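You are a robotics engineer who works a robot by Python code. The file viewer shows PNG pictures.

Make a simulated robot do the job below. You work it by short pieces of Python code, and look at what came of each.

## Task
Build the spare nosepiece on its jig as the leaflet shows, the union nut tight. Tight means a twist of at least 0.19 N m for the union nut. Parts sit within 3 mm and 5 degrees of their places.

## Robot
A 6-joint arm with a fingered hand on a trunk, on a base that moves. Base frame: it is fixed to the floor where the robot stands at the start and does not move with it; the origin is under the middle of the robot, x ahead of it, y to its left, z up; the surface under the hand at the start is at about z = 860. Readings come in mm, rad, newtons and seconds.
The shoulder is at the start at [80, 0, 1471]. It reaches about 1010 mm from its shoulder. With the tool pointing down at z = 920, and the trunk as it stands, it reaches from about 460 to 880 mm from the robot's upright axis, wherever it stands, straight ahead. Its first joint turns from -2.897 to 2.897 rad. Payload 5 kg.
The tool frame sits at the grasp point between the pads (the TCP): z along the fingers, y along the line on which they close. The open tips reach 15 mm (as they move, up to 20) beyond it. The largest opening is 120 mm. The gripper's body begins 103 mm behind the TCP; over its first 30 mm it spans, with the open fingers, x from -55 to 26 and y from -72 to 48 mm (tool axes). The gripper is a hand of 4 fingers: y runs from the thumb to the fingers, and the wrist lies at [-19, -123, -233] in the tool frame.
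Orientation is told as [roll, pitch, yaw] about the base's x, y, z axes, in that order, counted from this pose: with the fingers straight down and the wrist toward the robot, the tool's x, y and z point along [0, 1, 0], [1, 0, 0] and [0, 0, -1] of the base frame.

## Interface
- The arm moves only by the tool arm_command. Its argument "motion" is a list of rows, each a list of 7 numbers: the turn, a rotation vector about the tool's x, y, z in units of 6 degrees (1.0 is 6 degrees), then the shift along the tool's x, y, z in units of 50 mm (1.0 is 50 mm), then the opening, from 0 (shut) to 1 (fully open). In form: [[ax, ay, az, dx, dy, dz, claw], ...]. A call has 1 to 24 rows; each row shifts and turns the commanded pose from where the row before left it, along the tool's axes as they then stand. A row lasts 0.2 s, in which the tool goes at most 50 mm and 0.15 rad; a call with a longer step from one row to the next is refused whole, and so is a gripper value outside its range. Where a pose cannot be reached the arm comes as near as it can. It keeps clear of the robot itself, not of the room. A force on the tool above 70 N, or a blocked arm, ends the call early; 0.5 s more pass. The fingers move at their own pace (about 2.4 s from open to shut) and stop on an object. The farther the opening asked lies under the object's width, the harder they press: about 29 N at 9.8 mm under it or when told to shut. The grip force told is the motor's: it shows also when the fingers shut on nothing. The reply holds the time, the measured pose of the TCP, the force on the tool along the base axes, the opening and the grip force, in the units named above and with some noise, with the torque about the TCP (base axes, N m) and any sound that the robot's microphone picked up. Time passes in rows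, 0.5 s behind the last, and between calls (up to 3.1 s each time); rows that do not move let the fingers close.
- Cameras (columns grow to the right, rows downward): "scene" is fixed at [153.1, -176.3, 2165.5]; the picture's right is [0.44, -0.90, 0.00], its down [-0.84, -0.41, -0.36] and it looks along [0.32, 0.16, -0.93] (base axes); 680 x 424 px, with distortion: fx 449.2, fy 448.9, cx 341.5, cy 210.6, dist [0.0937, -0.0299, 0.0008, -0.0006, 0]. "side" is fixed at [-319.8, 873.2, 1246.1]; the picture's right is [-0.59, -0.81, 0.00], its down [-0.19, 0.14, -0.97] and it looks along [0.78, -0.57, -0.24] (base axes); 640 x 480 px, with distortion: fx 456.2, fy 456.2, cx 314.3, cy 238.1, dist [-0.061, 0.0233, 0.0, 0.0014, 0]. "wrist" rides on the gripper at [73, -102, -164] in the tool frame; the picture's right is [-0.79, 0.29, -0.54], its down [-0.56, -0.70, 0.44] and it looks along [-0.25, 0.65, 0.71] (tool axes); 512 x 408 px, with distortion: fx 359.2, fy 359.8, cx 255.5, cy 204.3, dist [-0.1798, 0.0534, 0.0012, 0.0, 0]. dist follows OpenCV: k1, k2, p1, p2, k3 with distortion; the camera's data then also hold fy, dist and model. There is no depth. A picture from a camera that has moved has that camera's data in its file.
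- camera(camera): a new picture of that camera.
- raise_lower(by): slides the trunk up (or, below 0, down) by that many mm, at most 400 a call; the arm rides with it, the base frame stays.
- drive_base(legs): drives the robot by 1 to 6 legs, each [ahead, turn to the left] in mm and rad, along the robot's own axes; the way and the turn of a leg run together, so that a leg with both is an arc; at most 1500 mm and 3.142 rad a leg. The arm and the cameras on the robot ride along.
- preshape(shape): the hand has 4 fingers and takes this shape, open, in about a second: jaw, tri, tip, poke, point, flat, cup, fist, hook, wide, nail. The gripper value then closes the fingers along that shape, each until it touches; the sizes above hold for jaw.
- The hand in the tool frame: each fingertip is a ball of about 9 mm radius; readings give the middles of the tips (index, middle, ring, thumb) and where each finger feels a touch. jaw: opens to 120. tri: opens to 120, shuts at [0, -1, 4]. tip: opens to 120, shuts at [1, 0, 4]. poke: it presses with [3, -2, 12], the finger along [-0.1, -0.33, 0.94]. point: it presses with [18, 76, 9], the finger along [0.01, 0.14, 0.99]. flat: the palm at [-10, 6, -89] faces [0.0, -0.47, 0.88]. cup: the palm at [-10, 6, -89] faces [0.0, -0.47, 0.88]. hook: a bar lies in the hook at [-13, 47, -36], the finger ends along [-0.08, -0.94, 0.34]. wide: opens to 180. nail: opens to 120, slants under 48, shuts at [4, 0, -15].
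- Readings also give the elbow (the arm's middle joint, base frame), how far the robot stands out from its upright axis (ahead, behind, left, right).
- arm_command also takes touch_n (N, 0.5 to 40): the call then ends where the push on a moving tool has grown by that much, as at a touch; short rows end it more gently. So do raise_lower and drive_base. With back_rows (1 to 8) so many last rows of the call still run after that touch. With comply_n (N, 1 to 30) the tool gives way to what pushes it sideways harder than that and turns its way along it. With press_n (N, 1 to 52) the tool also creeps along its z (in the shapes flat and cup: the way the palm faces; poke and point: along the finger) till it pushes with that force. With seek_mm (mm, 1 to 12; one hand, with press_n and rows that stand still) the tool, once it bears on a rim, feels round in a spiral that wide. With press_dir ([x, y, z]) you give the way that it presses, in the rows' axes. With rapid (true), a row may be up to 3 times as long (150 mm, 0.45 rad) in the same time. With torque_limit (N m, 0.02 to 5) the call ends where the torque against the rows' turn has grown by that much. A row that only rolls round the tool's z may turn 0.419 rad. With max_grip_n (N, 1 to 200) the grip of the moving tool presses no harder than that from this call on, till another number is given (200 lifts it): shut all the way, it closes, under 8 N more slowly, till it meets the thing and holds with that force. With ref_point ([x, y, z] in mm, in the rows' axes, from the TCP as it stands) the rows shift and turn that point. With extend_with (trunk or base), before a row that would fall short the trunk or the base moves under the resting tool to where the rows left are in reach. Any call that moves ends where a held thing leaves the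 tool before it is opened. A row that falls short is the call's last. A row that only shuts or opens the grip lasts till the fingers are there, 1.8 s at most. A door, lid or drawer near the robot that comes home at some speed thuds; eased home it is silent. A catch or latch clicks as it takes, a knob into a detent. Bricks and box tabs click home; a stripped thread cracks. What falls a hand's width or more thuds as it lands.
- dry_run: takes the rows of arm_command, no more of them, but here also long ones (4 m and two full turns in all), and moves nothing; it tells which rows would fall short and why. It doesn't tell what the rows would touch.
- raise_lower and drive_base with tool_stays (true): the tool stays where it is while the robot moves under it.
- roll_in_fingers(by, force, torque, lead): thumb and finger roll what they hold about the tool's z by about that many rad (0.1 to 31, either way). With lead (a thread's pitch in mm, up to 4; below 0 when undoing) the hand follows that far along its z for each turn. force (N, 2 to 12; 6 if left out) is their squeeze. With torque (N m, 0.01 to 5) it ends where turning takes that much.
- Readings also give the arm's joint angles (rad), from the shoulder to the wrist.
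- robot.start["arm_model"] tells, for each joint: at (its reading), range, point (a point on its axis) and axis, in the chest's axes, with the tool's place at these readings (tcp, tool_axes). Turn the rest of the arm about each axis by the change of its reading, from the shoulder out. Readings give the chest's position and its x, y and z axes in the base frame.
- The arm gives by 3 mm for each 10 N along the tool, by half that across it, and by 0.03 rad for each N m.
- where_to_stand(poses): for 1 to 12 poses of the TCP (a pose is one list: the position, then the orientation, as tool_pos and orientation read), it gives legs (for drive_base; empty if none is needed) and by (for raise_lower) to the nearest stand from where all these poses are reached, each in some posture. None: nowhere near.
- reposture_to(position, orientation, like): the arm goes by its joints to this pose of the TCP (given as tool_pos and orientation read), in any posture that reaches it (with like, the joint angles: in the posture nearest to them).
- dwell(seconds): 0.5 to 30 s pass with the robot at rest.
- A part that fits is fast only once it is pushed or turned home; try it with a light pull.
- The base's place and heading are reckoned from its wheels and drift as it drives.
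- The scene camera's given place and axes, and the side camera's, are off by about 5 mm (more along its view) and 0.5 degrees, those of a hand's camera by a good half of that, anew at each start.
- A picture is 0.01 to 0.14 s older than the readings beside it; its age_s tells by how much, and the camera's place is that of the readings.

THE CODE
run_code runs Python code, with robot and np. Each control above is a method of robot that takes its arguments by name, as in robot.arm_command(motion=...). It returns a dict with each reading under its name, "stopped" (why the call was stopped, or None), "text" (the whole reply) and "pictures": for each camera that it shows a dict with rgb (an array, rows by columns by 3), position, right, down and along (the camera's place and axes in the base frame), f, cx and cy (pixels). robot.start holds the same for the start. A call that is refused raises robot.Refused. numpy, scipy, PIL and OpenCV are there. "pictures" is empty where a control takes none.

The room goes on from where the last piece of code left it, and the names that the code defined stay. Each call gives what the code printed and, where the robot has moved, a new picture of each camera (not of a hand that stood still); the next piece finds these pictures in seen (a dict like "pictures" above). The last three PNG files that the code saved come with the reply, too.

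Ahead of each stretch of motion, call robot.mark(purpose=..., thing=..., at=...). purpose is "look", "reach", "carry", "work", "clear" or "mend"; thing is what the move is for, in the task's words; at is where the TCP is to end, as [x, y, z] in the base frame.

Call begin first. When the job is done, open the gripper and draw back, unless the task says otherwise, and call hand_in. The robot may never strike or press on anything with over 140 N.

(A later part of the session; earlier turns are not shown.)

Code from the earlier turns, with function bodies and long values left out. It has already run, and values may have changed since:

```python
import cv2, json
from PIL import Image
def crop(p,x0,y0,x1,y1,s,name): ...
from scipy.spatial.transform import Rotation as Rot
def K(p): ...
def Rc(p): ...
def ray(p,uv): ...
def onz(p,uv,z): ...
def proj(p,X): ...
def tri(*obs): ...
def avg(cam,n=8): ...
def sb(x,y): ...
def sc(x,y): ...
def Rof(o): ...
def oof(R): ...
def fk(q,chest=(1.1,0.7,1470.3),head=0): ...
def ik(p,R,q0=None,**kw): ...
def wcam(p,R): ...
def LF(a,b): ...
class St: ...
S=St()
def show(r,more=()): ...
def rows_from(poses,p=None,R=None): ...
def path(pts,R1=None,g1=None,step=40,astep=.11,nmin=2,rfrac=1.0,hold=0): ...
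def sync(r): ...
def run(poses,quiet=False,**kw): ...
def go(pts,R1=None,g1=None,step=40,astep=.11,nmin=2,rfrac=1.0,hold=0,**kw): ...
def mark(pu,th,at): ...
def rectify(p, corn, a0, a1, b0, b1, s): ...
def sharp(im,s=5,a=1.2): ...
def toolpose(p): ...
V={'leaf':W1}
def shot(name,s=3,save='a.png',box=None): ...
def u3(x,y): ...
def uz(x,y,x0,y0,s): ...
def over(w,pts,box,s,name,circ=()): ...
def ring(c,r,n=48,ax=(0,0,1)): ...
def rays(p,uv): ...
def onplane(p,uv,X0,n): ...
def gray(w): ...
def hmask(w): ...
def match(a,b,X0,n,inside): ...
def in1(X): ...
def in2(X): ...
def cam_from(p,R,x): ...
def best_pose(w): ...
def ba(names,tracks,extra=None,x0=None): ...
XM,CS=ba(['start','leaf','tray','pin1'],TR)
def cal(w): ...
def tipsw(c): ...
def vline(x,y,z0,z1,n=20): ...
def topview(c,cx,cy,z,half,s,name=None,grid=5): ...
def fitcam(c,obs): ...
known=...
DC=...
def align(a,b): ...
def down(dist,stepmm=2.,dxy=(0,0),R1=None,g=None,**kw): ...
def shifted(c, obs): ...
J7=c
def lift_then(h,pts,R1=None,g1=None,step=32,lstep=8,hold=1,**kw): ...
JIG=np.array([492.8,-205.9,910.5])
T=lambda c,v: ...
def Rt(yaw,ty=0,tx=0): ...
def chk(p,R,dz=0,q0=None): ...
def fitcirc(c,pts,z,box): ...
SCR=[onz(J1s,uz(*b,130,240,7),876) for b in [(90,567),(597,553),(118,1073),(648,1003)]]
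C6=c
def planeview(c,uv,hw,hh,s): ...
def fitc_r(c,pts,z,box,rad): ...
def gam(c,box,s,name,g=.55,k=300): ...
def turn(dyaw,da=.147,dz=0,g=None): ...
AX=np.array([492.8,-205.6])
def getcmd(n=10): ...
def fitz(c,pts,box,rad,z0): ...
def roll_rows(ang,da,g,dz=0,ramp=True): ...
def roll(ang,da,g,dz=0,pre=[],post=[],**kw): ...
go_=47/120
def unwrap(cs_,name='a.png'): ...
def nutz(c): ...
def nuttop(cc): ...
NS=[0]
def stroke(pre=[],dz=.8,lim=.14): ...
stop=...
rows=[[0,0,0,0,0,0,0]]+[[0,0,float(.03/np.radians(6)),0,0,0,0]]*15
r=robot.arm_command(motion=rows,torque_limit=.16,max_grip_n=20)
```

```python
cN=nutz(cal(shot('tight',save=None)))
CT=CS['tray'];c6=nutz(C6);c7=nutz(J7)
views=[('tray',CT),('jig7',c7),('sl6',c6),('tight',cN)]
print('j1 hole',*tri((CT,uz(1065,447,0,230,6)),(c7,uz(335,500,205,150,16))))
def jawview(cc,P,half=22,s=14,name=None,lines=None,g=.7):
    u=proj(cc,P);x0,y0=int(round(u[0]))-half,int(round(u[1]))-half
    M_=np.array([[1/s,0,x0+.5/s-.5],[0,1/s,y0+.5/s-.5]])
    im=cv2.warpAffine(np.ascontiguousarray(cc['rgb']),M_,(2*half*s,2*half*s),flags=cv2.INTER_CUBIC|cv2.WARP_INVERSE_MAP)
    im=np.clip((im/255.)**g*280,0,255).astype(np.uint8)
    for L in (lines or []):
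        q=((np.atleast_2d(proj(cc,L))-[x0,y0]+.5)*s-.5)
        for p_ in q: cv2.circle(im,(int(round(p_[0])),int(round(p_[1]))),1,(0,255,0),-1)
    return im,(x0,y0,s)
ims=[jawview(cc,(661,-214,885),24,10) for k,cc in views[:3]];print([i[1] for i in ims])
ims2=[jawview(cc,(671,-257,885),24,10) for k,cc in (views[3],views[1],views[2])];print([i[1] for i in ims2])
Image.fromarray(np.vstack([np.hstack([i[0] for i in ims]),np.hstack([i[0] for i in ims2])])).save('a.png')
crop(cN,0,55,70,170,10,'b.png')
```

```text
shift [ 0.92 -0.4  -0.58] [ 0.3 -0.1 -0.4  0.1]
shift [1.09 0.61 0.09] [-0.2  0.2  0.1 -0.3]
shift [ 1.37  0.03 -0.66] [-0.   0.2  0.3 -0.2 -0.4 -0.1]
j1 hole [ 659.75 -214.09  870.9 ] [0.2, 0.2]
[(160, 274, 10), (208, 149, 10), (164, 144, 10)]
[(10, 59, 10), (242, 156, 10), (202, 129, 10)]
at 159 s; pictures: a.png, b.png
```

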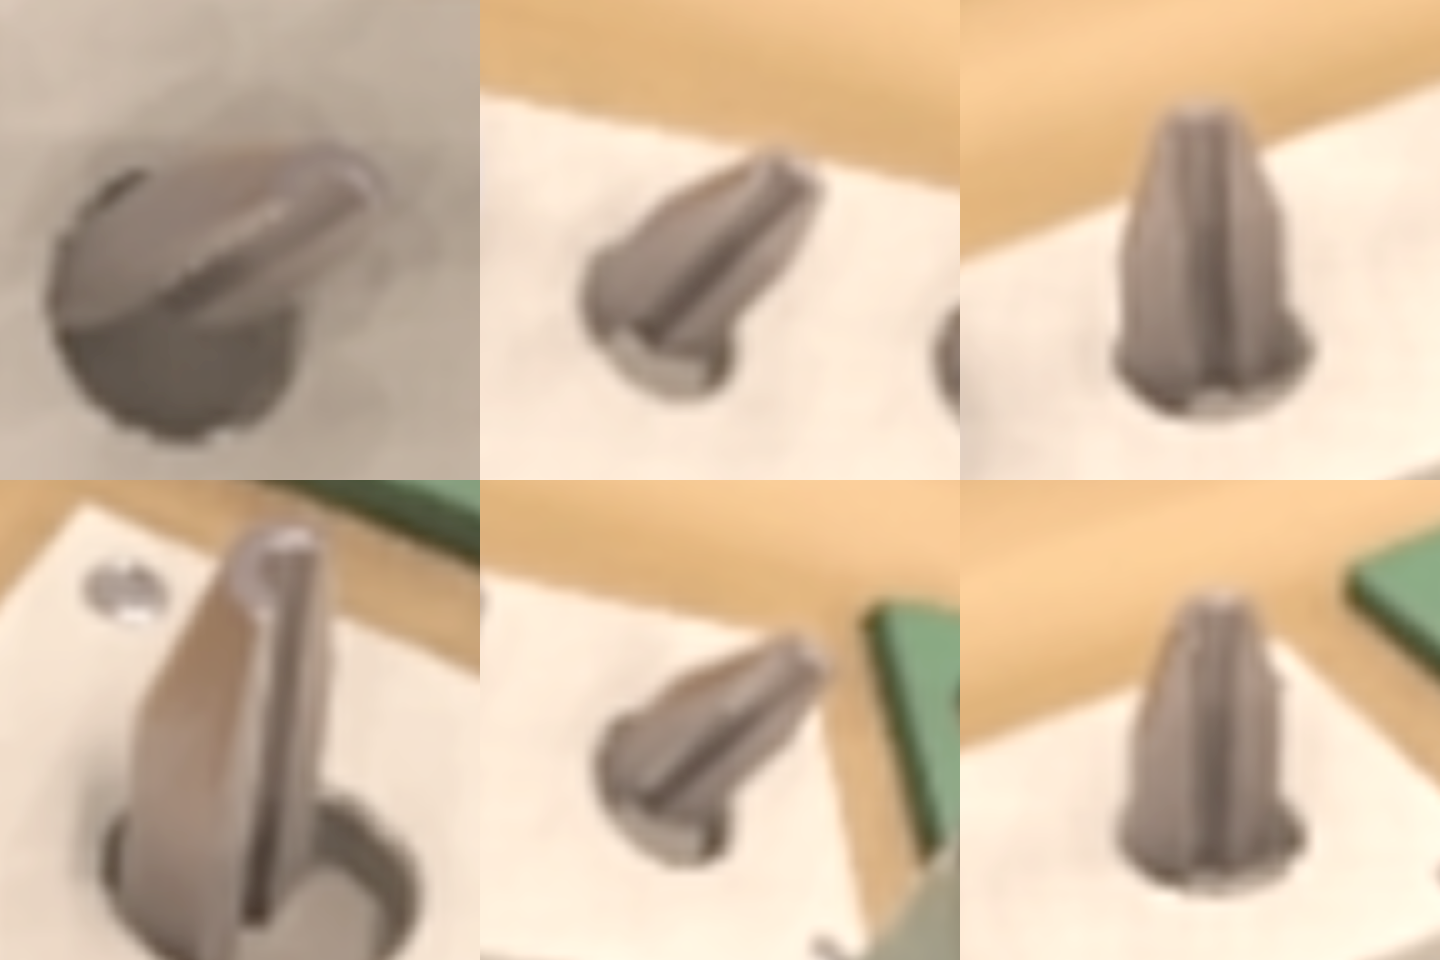

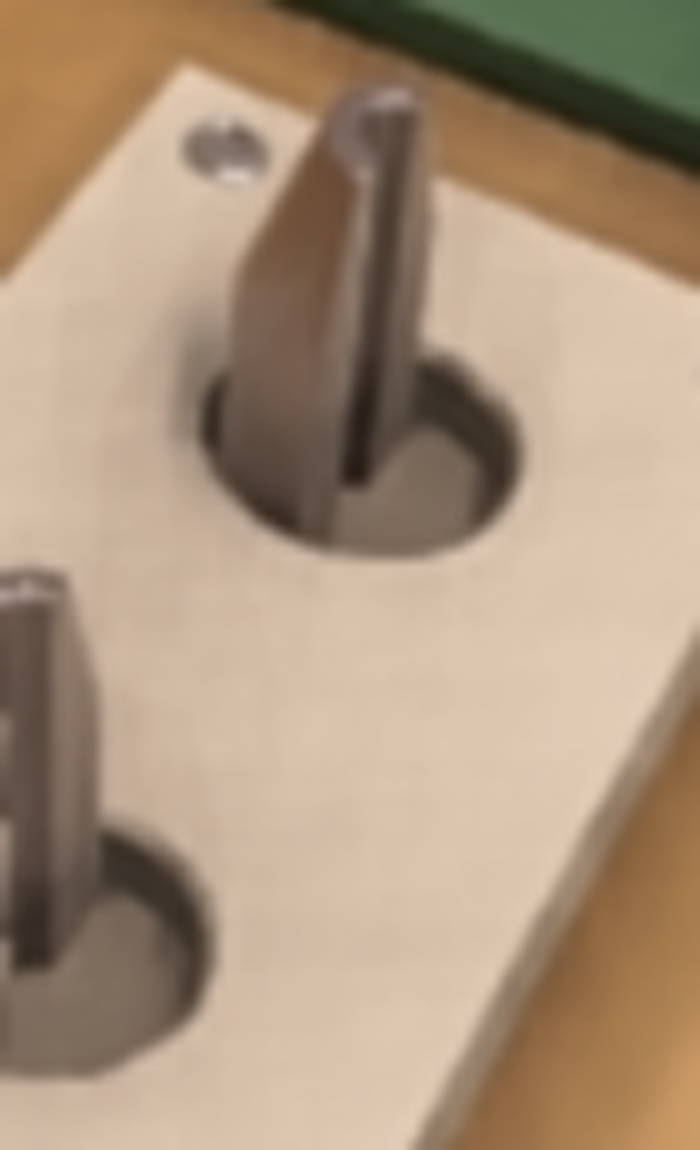

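```python
def q(x,y,b): return uz(x,y,*b)
bT=(160,274,10);b7a=(208,149,10);b6a=(164,144,10);bN_=(10,59,10);b7b=(242,156,10);b6b=(202,129,10)
print('j1 TL',*tri((CT,q(282,203,bT)),(c7,q(283,165,b7a)),(c6,q(208,118,b6a))))
print('j1 TR',*tri((CT,q(383,205,bT)),(c7,q(343,192,b7a)),(c6,q(280,115,b6a))))
print('j1 SR',*tri((c7,q(318,265,b7a)),(c6,q(324,215,b6a))))
print('j2 TL',*tri((cN,q(262,132,bN_)),(c7,q(295,172,b7b)),(c6,q(228,125,b6b))))
print('j2 TR',*tri((cN,q(320,52,bN_)),(c7,q(352,195,b7b)),(c6,q(288,120,b6b))))
print('j2 SR',*tri((cN,q(336,175,bN_)),(c6,q(322,205,b6b))))
print('holes',fitcirc(cN,[(198,420),(522,450),(390,560),(445,352),(250,515)],872,(0,55,10)),fitcirc(cN,[(215,950),(120,822),(70,1080),(185,1020)],872,(0,55,10)),fitcirc(CT,[(45,300),(300,340),(180,442),(140,170),(80,395)],872,bT))
def jawmodel(P,Rm=None,psi=0,R=8.3,h1=20.5,r2=4,H=36,gr=2.5):
    L=[];t=np.linspace(-np.pi/2,np.pi/2,14)
    for r_,z in [(R,0),(R,h1),(r2,H),(gr,H),(gr,0)]: L.append(np.c_[r_*np.cos(t),r_*np.sin(t),np.full(14,z)])
    zz=np.linspace(0,H,22);rr=np.interp(zz,[0,h1,H],[R,R,r2])
    for s in(-1,1): L.append(np.c_[0*zz,s*rr,zz]);L.append(np.c_[0*zz,0*zz+s*gr,zz][::2])
    Rm=Rot.from_euler('z',psi).as_matrix() if Rm is None else Rm
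    return [l@Rm.T+P for l in L]
```

```text
j1 TL [ 658.12 -209.46  902.89] [0.14, 0.65, 0.7]
j1 TR [ 660.56 -217.61  899.9 ] [0.16, 0.24, 0.13]
j1 SR [ 661.31 -221.97  886.29] [0.25, 0.25]
j2 TL [ 667.68 -252.28  902.61] [1.06, 0.41, 1.39]
j2 TR [ 669.58 -260.29  901.19] [0.18, 0.32, 0.32]
j2 SR [ 669.83 -264.17  888.88] [0.94, 0.94]
holes (array([ 668.79, -257.47,   10.19]), np.float64(0.13)) (array([ 658.43, -213.46,    9.96]), np.float64(0.06)) (array([ 659.5 , -213.87,   10.11]), np.float64(0.13))
at 159 s; pictures: none, as the robot has not moved
```

```python
J1P=np.array([659.4,-213.8,866.]);J2P=np.array([668.9,-256.8,866.]);PSI=np.radians(12.5)
kw=dict(R=8.3,h1=21,r2=4.2,H=35.5)
ims=[jawview(cc,(661,-214,885),24,10,lines=jawmodel(J1P,psi=PSI,**kw))[0] for k,cc in views[:3]]
ims2=[jawview(cc,(671,-257,885),24,10,lines=jawmodel(J2P,psi=PSI,**kw))[0] for k,cc in (views[3],views[1],views[2])]
Image.fromarray(np.vstack([np.hstack(ims),np.hstack(ims2)])).save('a.png')
print('tray heading',np.degrees(np.arctan2(*(known['scr'][i]-known['scr1'][i] for i in (1,0))))+90,'jig',np.degrees(np.arctan2(*((SCR[1]-SCR[0]+SCR[3]-SCR[2])[[1,0]])))+90,np.degrees(np.arctan2(*((SCR[0]-SCR[2]+SCR[1]-SCR[3])[[1,0]]))))
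for ty in (0,-.2,-.3,-.4):
  for nm,P_ in (('j1',J1P),('j2',J2P)):
    print(nm,ty,chk((P_[0],P_[1],888),Rt(1.79,ty,.04),-10))
  print(' jig',ty,chk((493,-206,985),Rt(.22,ty,.04),-10))
```

```text
tray heading 13.053761818922666 jig 13.157227285076488 13.152296767673496
j1 0 q=[ 0.5   1.02  0.    0.21  0.5  -1.61 -2.36] e=0.121 elbow=[ 404. -174. 1281.] wrist=[ 675. -320. 1132.]
j2 0 q=[ 0.54  1.04  0.    0.21  0.48 -1.58 -2.4 ] e=0.202 elbow=[ 399. -190. 1287.] wrist=[ 664. -349. 1141.]
 jig 0 q=[ 0.72  0.1   0.    2.05  0.54 -1.68 -0.75] e=0.000 elbow=[ 140.  -51. 1059.] wrist=[ 368. -254. 1213.]
j1 -0.2 q=[ 0.54  1.    0.    0.21  0.6  -1.58 -2.5 ] e=0.029 elbow=[ 393. -187. 1274.] wrist=[ 654. -344. 1119.]
j2 -0.2 q=[ 0.58  1.02  0.    0.21  0.58 -1.55 -2.54] e=0.113 elbow=[ 387. -202. 1280.] wrist=[ 643. -371. 1128.]
 jig -0.2 q=[ 0.65  0.01  0.    2.15  0.39 -1.56 -0.81] e=0.000 elbow=[ 116.  -26. 1054.] wrist=[ 358. -208. 1212.]
j1 -0.3 q=[ 0.57  0.9   0.    0.4   0.66 -1.65 -2.52] e=0.000 elbow=[ 371. -183. 1238.] wrist=[ 639. -354. 1111.]
j2 -0.3 q=[ 0.61  1.01  0.    0.21  0.64 -1.54 -2.61] e=0.075 elbow=[ 380. -208. 1275.] wrist=[ 630. -382. 1120.]
 jig -0.3 q=[ 0.6  -0.03  0.    2.19  0.31 -1.48 -0.84] e=0.000 elbow=[ 102.  -14. 1052.] wrist=[ 353. -186. 1208.]
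j1 -0.4 q=[ 0.59  0.79  0.    0.61  0.73 -1.69 -2.53] e=0.000 elbow=[ 344. -176. 1202.] wrist=[ 617. -358. 1105.]
j2 -0.4 q=[ 0.63  0.99  0.    0.21  0.7  -1.53 -2.7 ] e=0.043 elbow=[ 373. -213. 1270.] wrist=[ 616. -392. 1110.]
 jig -0.4 q=[ 0.55 -0.08  0.    2.22  0.22 -1.39 -0.85] e=0.000 elbow=[  87.   -3. 1052.] wrist=[ 349. -164. 1202.]
at 159 s; pictures: a.png
```

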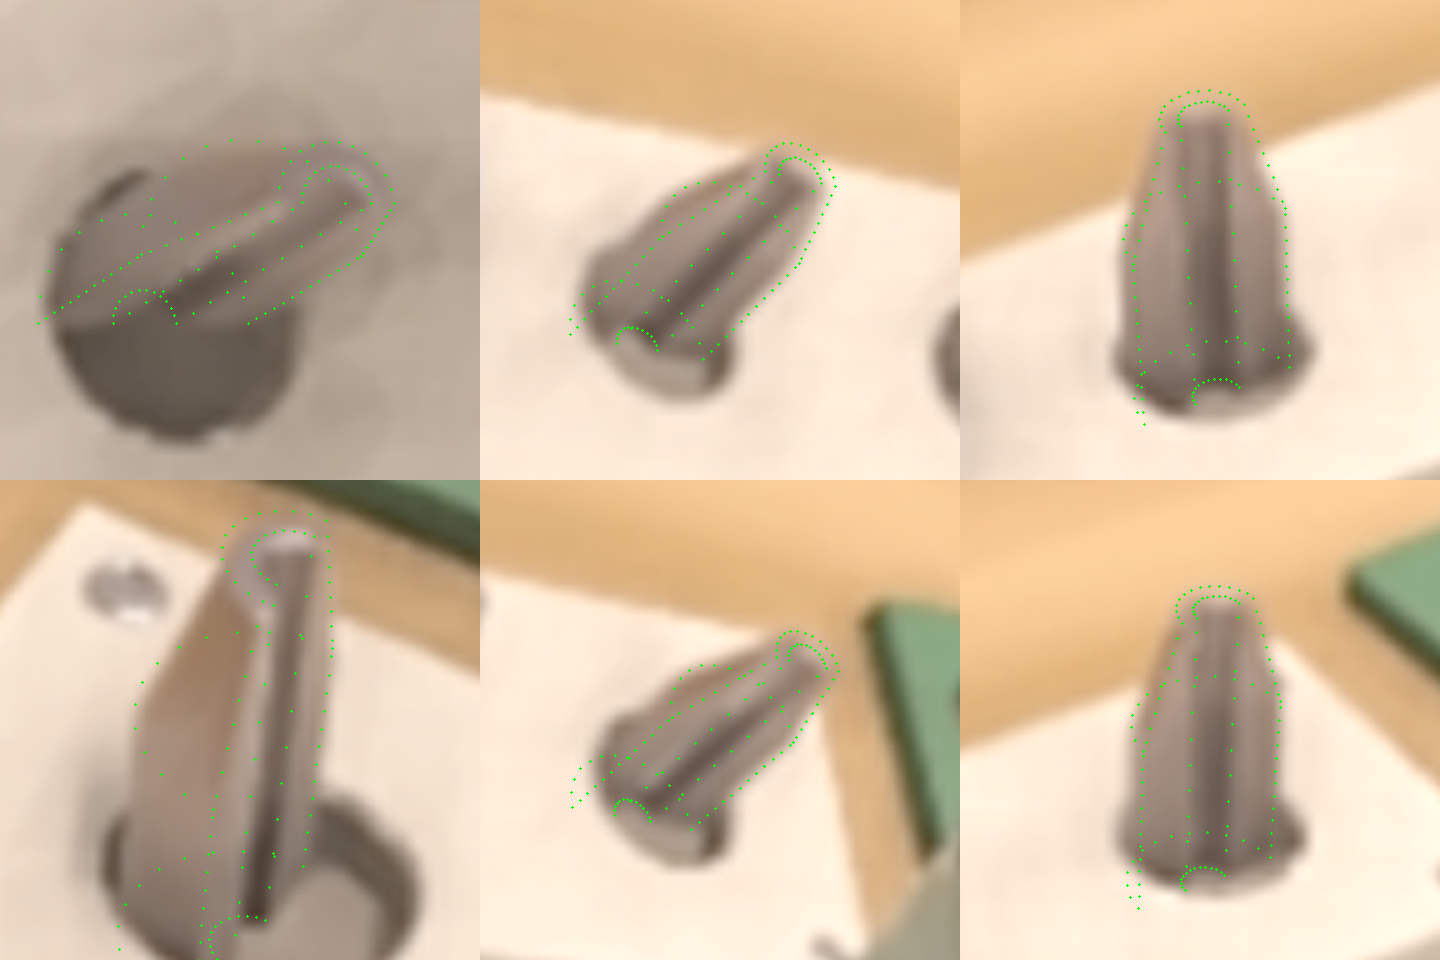

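```python
J1P=np.array([659.4,-213.9,867.]);J2P=np.array([668.9,-256.9,867.]);PSI=np.radians(13.1)
JK=dict(R=8.4,h1=20,r2=4.1,H=34)
p0=S.p.copy();mark('clear','union nut',p0+[0,0,85])
run([(p0,S.R,58/120)],quiet=True,max_grip_n=6)
RA=Rt(PSI-np.pi/2-.02,0,.05)
gripA=J2P+[0,0,18]-RA@[.5,-.6,4]
hov=gripA+[0,0,48]-RA@[8,0,0]
ps_=[(p0+[0,0,z],S.R,58/120) for z in (5,18,40,68)]
S.p=ps_[-1][0].copy();ps_+=path([p0+[8,-3,100],[610,-240,1000],hov],RA,58/120,step=34);S.p=p0
d=robot.dry_run(motion=rows_from(ps_))['text'];print(d)
if d.startswith('every'):
    r=run(ps_[:4],quiet=True);print(r['stopped'])
    mark('reach','jaw',hov)
    r=run(ps_[4:])
    r=robot.preshape(shape='tip');show(r);S.r=r;S.g=1
    c=cal(shot('ja1'));print(c['tp'],hov,oof(c['tR']).round(3).tolist(),oof(RA).round(3).tolist())
    im,b=jawview(c,J2P+[0,0,18],36,14,lines=jawmodel(J2P,psi=PSI,**JK));Image.fromarray(im).save('b.png');print(b)
    D=avg('side',16);DC['rgb']=D['rgb'];over(DC,[JIG,JIG+[0,0,42]],(425,200,475,275),14,'c.png')
```

```text
every row is in reach
fingertips at the last pose, as now bent (base frame): [[679.0, -296.0, 933.0], [657.0, -300.0, 933.0], [626.0, -256.0, 1002.0], [653.0, -223.0, 931.0]]
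None
stopped=None; t=163.3; tool_pos=[661.5, -258.2, 934.5]; orientation=[-0.007, -0.048, -1.369]; contact_force=[0.2, -0.5, 0.0]; moment=[0.0, 0.01, -0.02]; finger_gap=58.0; grasp_force=0.1; fingertips=[[10.7, 38.5, 4.3], [-10.4, 38.4, 5.5], [-33.4, -7.8, -65.1], [-0.3, -38.8, 2.9]]
   | joints allow a turn about the tool's z of: [1.047, -2.793]
   cmd [ 660.67 -259.05  937.02] [0.0, -0.05, -1.362]
stopped=None; t=164.2; tool_pos=[661.2, -258.0, 934.2]; orientation=[-0.001, -0.05, -1.374]; contact_force=[0.1, -0.6, -0.2]; moment=[-0.01, 0.03, 0.01]; finger_gap=109.4; grasp_force=0.1; fingertips=[[0.8, 67.8, 2.4], [-12.2, -2.8, -53.4], [-33.4, -7.8, -65.1], [-0.7, -70.1, 2.1]]
[ 660.64 -259.62  933.83] [ 660.67 -259.05  937.02] [-0.002, -0.052, -1.373] [0.0, -0.05, -1.362]
(169, 264, 14)
at 164 s; pictures: scene, wrist, side, a.png, b.png, c.png
```

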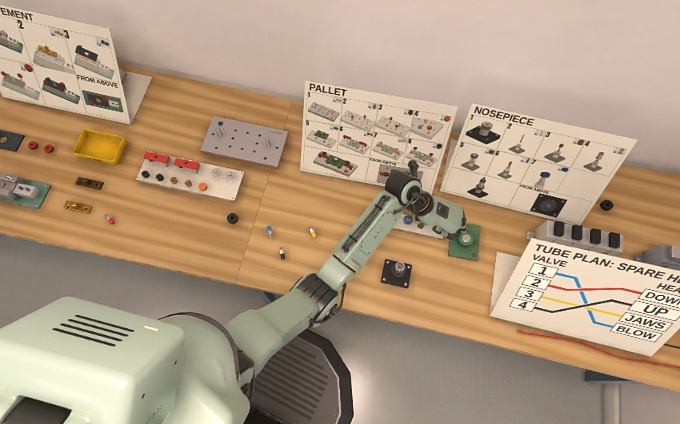

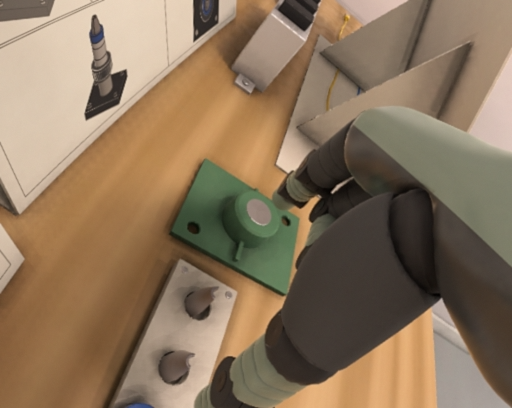

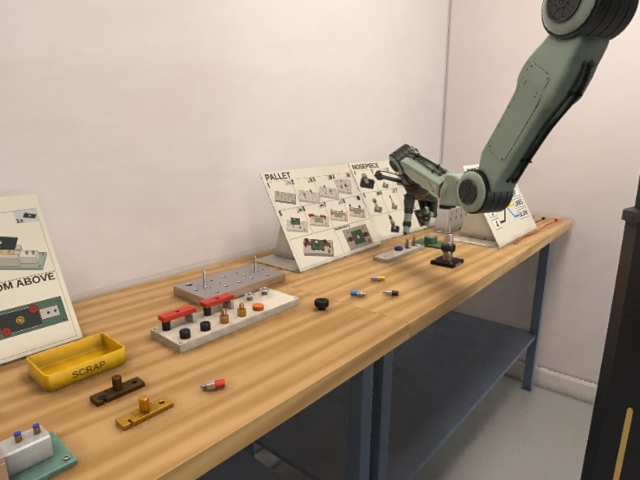

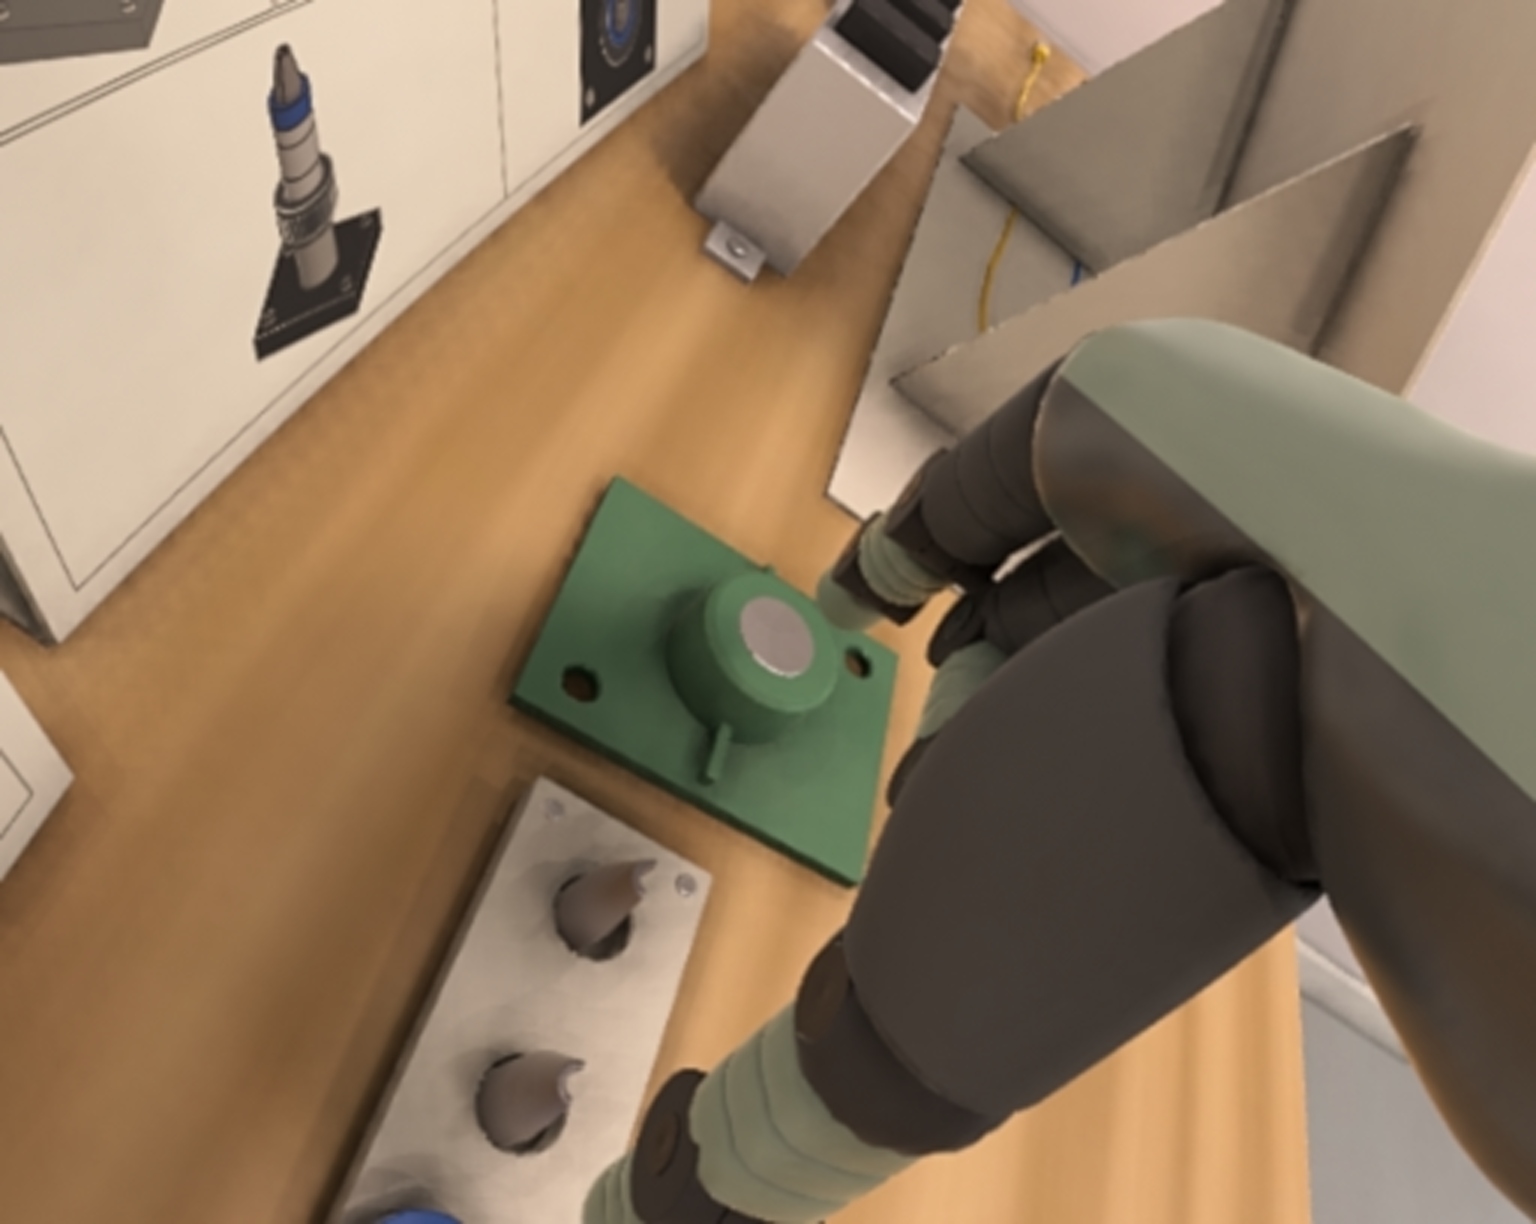

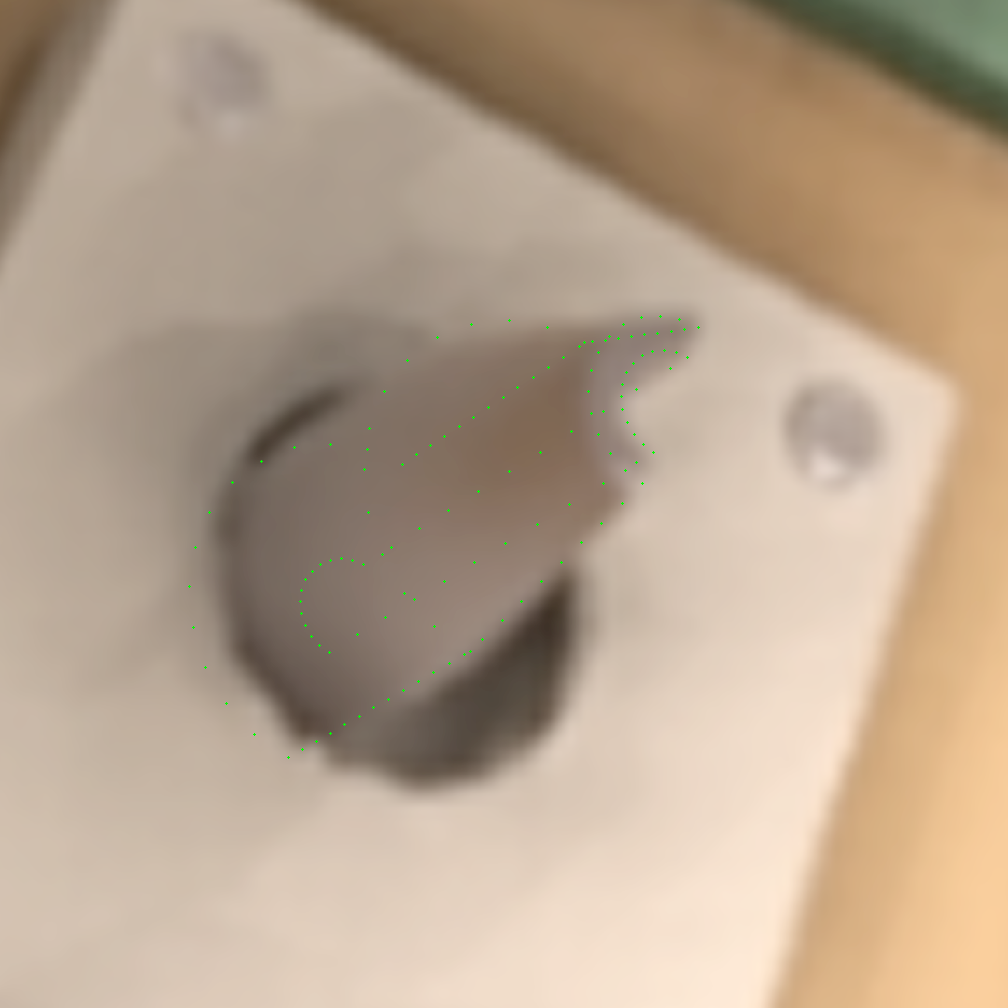

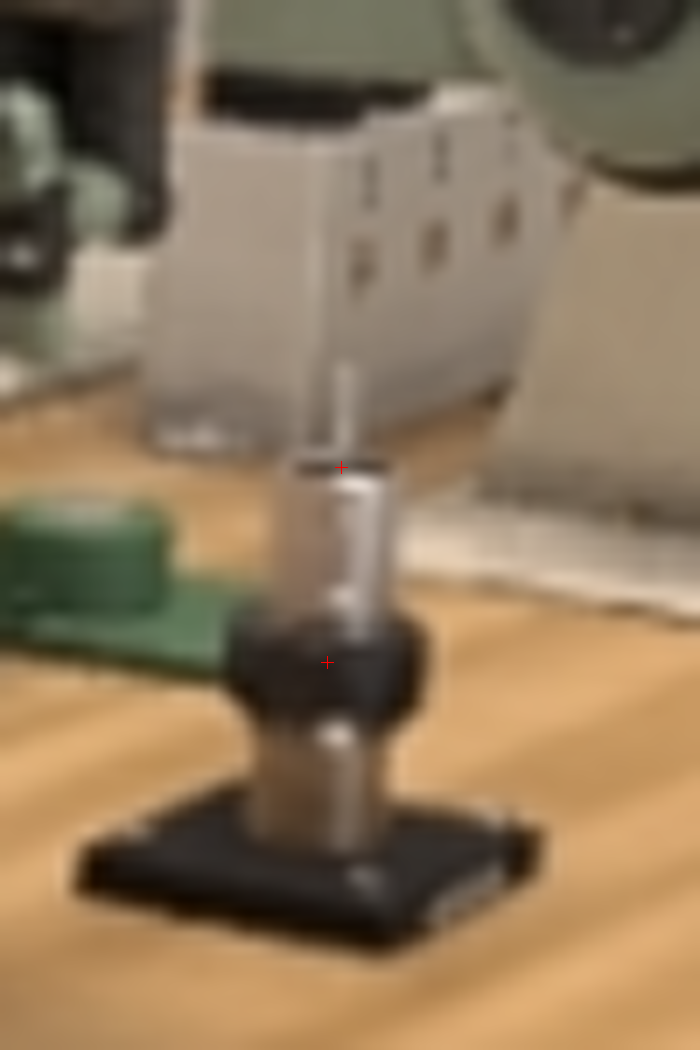

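```python
S.p=(np.array(r['tool_pos'])+c['tp'])/2;S.R=Rot.from_matrix([Rof(r['orientation']),c['tR']]).mean().as_matrix()
g=25/120
mid=gripA+[0,0,33];p0=S.p.copy()
ps_=path([mid],RA,g,nmin=10)
S.p=mid;R_=S.R;S.R=RA;ps_+=path([gripA],RA,g,step=10,hold=1);S.p=p0;S.R=R_
mark('reach','jaw',gripA)
r=run(ps_,touch_n=3)
c=cal(shot('ja2',save=None));print(c['tp'],gripA,oof(c['tR']).round(3).tolist())
im,b=jawview(c,J2P+[0,0,18],42,13,lines=jawmodel(J2P,psi=PSI,**JK));Image.fromarray(im).save('b.png');print(b)
```

```text
stopped=None; t=169.9; tool_pos=[667.8, -259.9, 889.7]; orientation=[-0.001, -0.049, -1.356]; contact_force=[-0.4, -1.0, -0.2]; moment=[-0.03, 0.0, -0.01]; finger_gap=27.1; grasp_force=0.0; fingertips=[[0.6, 21.4, 5.3], [-11.0, -3.6, -56.5], [-33.4, -7.8, -65.1], [0.2, -21.8, 2.4]]
   | joints allow a turn about the tool's z of: [0.873, -2.443]
   cmd [ 668.49 -257.39  889.02] [0.0, -0.05, -1.362]
[ 666.16 -260.04  889.18] [ 668.49 -257.39  889.02] [-0.003, -0.052, -1.354]
(205, 242, 13)
at 170 s; pictures: scene, wrist, side, b.png
```

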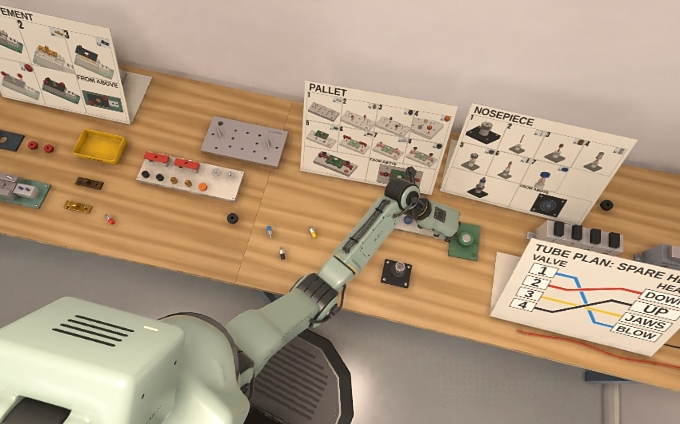

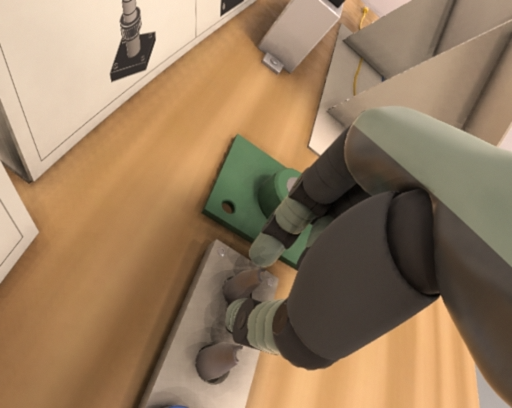

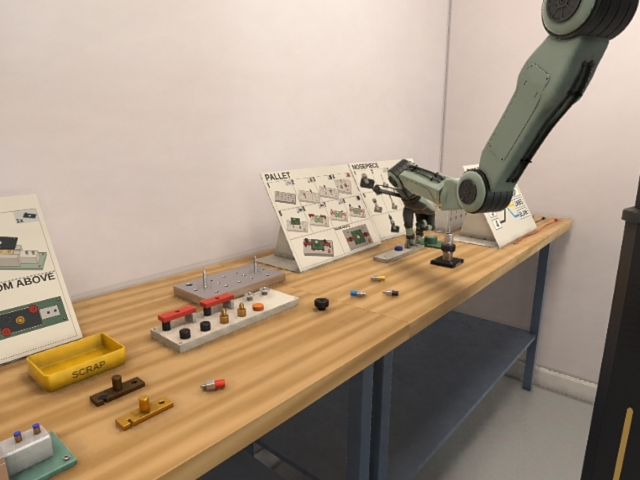

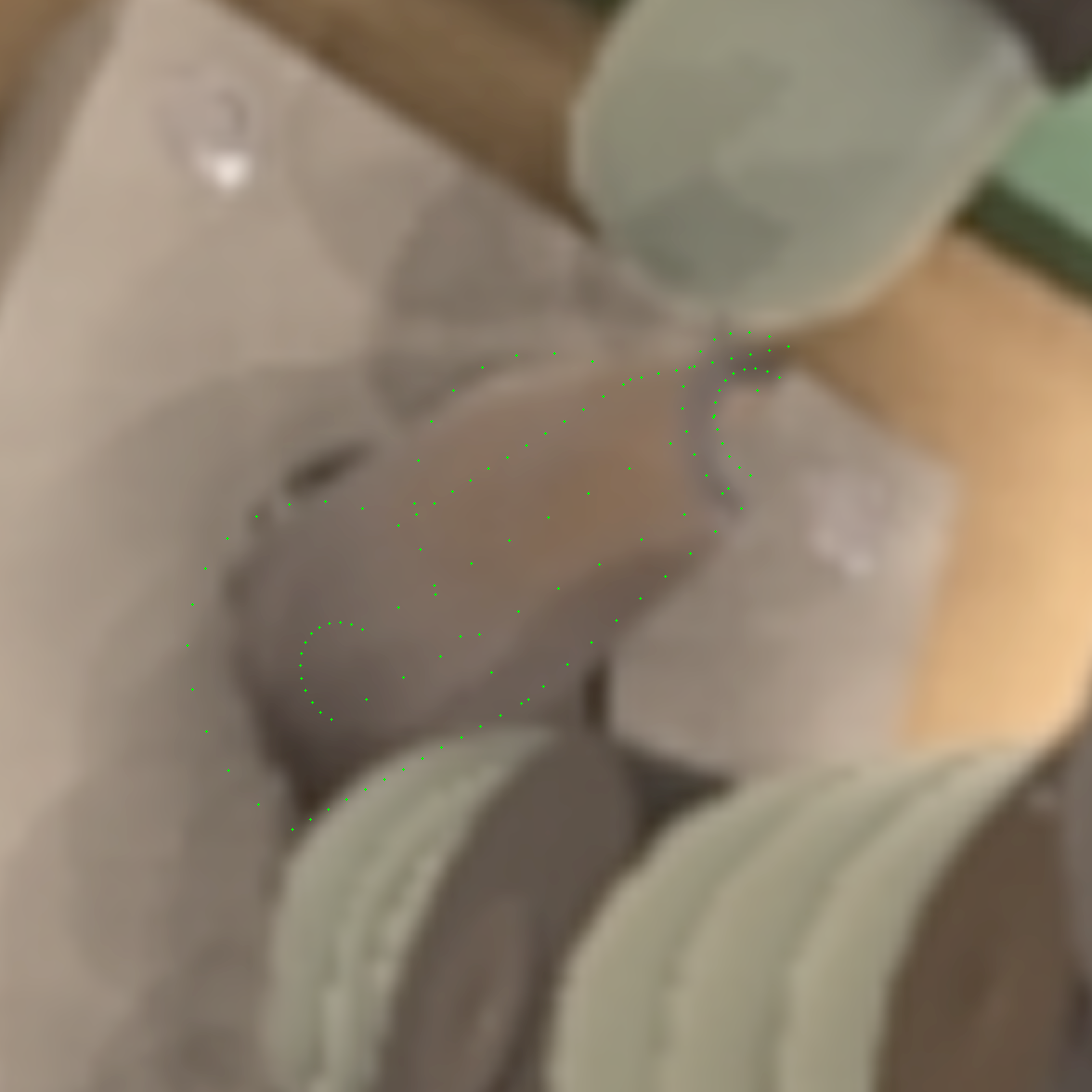

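```python
X=onz(c,uz(762,440,205,242,13),901);t=c['tR'].T@(X-[0,0,16]-c['tp']);print(X,t)
d=S.R@np.array([t[0]-.5,t[1]+.6,0]);d[2]=-.3;p=S.p+d
mark('reach','jaw',p)
r=run([(p,S.R,g),(p,S.R,g),(p,S.R,0),(p,S.R,0),(p,S.R,0)],max_grip_n=7)
c=cal(shot('ja3',save=None));print(c['tp'],gripA,oof(c['tR']).round(3).tolist())
im,b=jawview(c,J2P+[0,0,18],42,13,lines=jawmodel(J2P,psi=PSI,**JK));Image.fromarray(im).save('b.png');print(b)
```

```text
[ 668.68 -256.25  901.  ] [ 3.29 -3.37  4.  ]
stopped=None; t=172.2; tool_pos=[669.5, -255.4, 890.1]; orientation=[-0.001, -0.049, -1.356]; contact_force=[1.0, 0.5, 0.5]; moment=[-0.03, 0.01, 0.03]; finger_gap=15.6; grasp_force=6.8; fingertips=[[2.6, 15.6, 5.2], [-11.2, -4.3, -67.4], [-32.7, -7.2, -75.5], [0.5, -15.8, 3.7]]
   | mean force: [-0.12, -0.11, 0.41]
   | touch: [[-0.1, 9.2, 5.5], -, -, [-0.8, -8.3, 6.7]]
   | joints allow a turn about the tool's z of: [0.873, -2.443]
   cmd [ 670.65 -254.11  888.72] [0.0, -0.05, -1.362]
[ 671.39 -256.41  888.59] [ 668.49 -257.39  889.02] [-0.002, -0.052, -1.354]
(215, 243, 13)
at 172 s; pictures: scene, wrist, side, b.png
```

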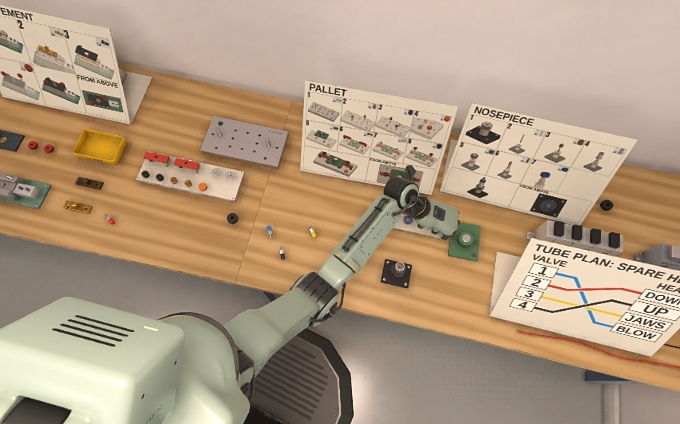

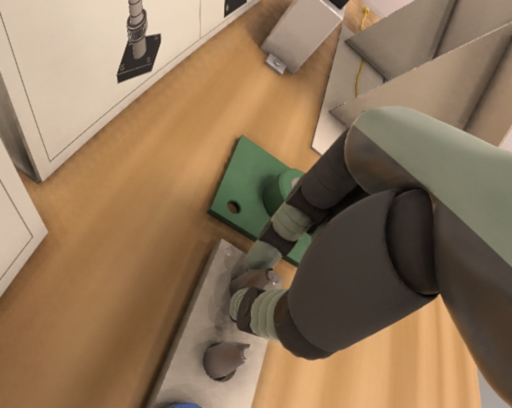

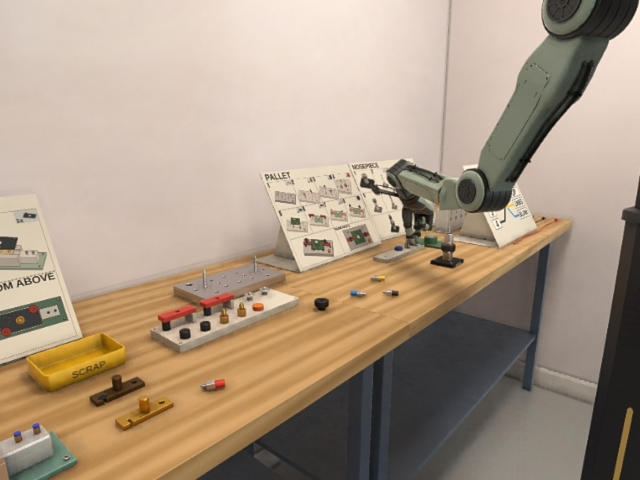

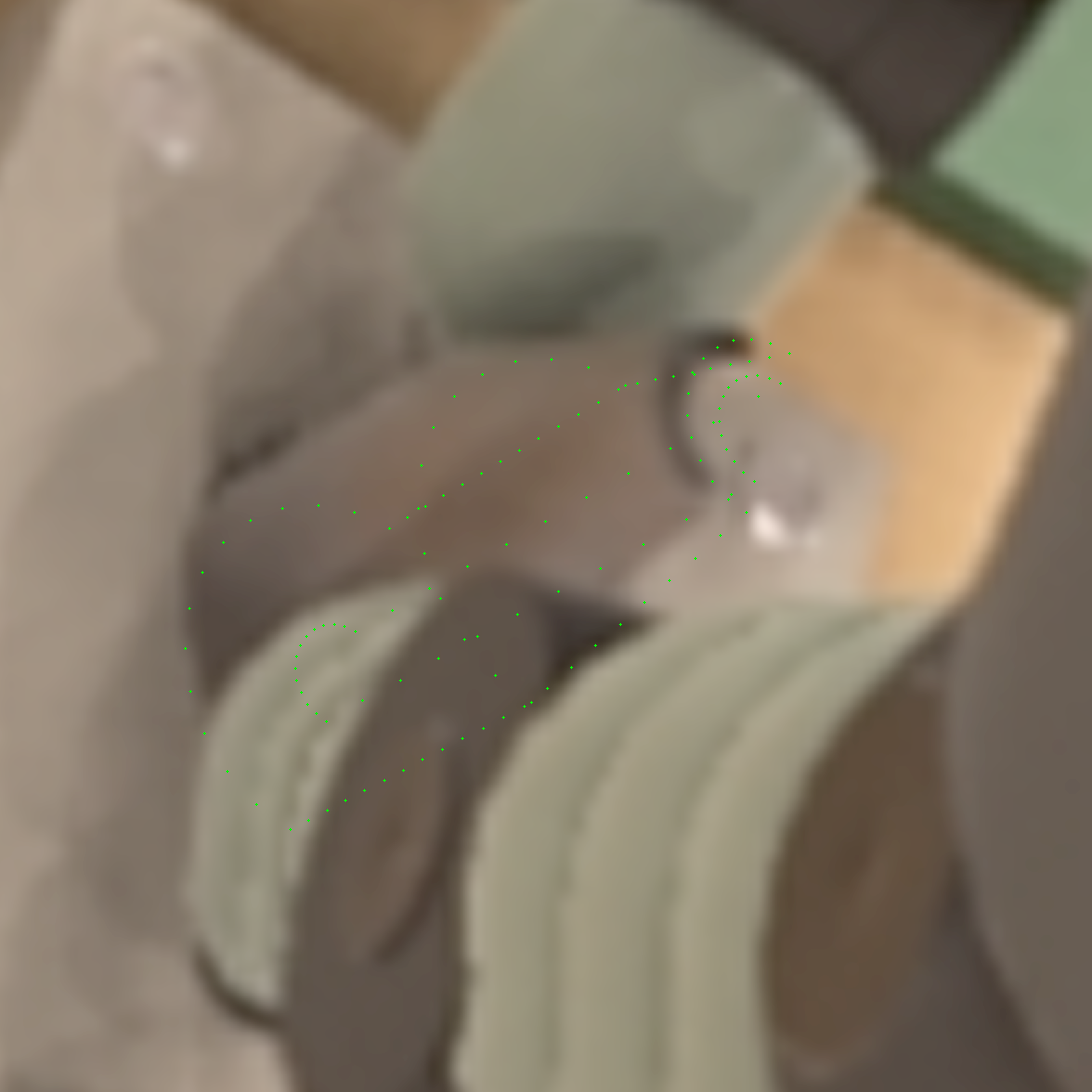

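```python
tpz=889.3
ct=cam_from(np.zeros(3),np.eye(3),XM)
jaxA=c['tR'].T@[0,0,-1.];gA=np.array([-.45,.45,4.3])
JbA=gA+jaxA*(tpz-4.3-867);print(JbA,jaxA,proj(ct,JbA-34*jaxA),uz(728,420,215,243,13))
RjA=Rt(PSI-.01,0,.05);uL=np.array([-np.sin(PSI),np.cos(PSI),0]);vF=np.array([np.cos(PSI),np.sin(PSI),0])
STOP=np.r_[AX,952.5]
tg=STOP+[0,0,6]+10*uL-RjA@JbA
mark('carry','jaw',STOP-[0,0,7]-RjA@JbA)
ps_=lift_then(16,[S.p+[0,0,95],tg+[70,0,35],tg+[0,0,30],tg],RjA,step=30,lstep=6,hold=1,astep=.147,rfrac=.85)
print(len(ps_));d=robot.dry_run(motion=rows_from(ps_[:24]))['text'];print(d)
if d.startswith('every'):
    r=run(ps_)
    c=nutz(cal(shot('ja4')));print(c['tp'],tg,oof(c['tR']).round(3).tolist())
    RJt=align([0,0,1.],-jaxA)@np.diag([1,1,1.])
    def jawR(ax,psi):
        z=-np.array(ax)/np.linalg.norm(ax);x=np.array([np.cos(psi),np.sin(psi),0]);x=x-z*(x@z);x/=np.linalg.norm(x);return np.c_[x,np.cross(z,x),z]
    im,b=jawview(c,T(c,gA+[-3,0,10]),48,12,lines=jawmodel(T(c,JbA),c['tR']@jawR(jaxA,0),**JK)+[ring(STOP,13.2),ring(STOP,9.3),vline(*AX,946,971,10)]);Image.fromarray(im).save('b.png');print(b)
    D=avg('side',16);DC['rgb']=D['rgb'];over(DC,[STOP,T(c,JbA)],(425,200,475,275),14,'c.png')
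```

```text
[-0.42 -0.48 22.28] [ 0.   -0.05  1.  ] [270.17 273.17] (270.53846153846155, 274.84615384615387)
20
every row is in reach
fingertips at the last pose, as now bent (base frame): [[504.0, -193.0, 979.0], [484.0, -211.0, 1049.0], [486.0, -233.0, 1057.0], [473.0, -202.0, 979.0]]
stopped=stopped in row 6: the held thing left the tool; the commanded pose is now the measured one; t=173.8; tool_pos=[672.2, -254.4, 918.2]; orientation=[-0.002, -0.051, -1.291]; contact_force=[0.1, -0.6, -0.5]; moment=[-0.01, 0.04, -0.02]; finger_gap=3.6; grasp_force=0.0; fingertips=[[3.1, 10.9, 4.5], [-12.4, -4.2, -56.3], [-32.8, -8.5, -66.1], [-0.1, -12.3, 3.0]]
   | joints allow a turn about the tool's z of: [1.047, -2.618]
   | stopped in row 6: the held thing left the tool; the commanded pose is now the measured one
   cmd [ 672.2 -254.4  918.2] [-0.002, -0.051, -1.291]
[ 672.39 -253.65  916.51] [ 489.83 -195.59  980.77] [-0.003, -0.051, -1.293]
(201, 242, 12)
at 174 s; pictures: scene, wrist, side, a.png, b.png, c.png
```

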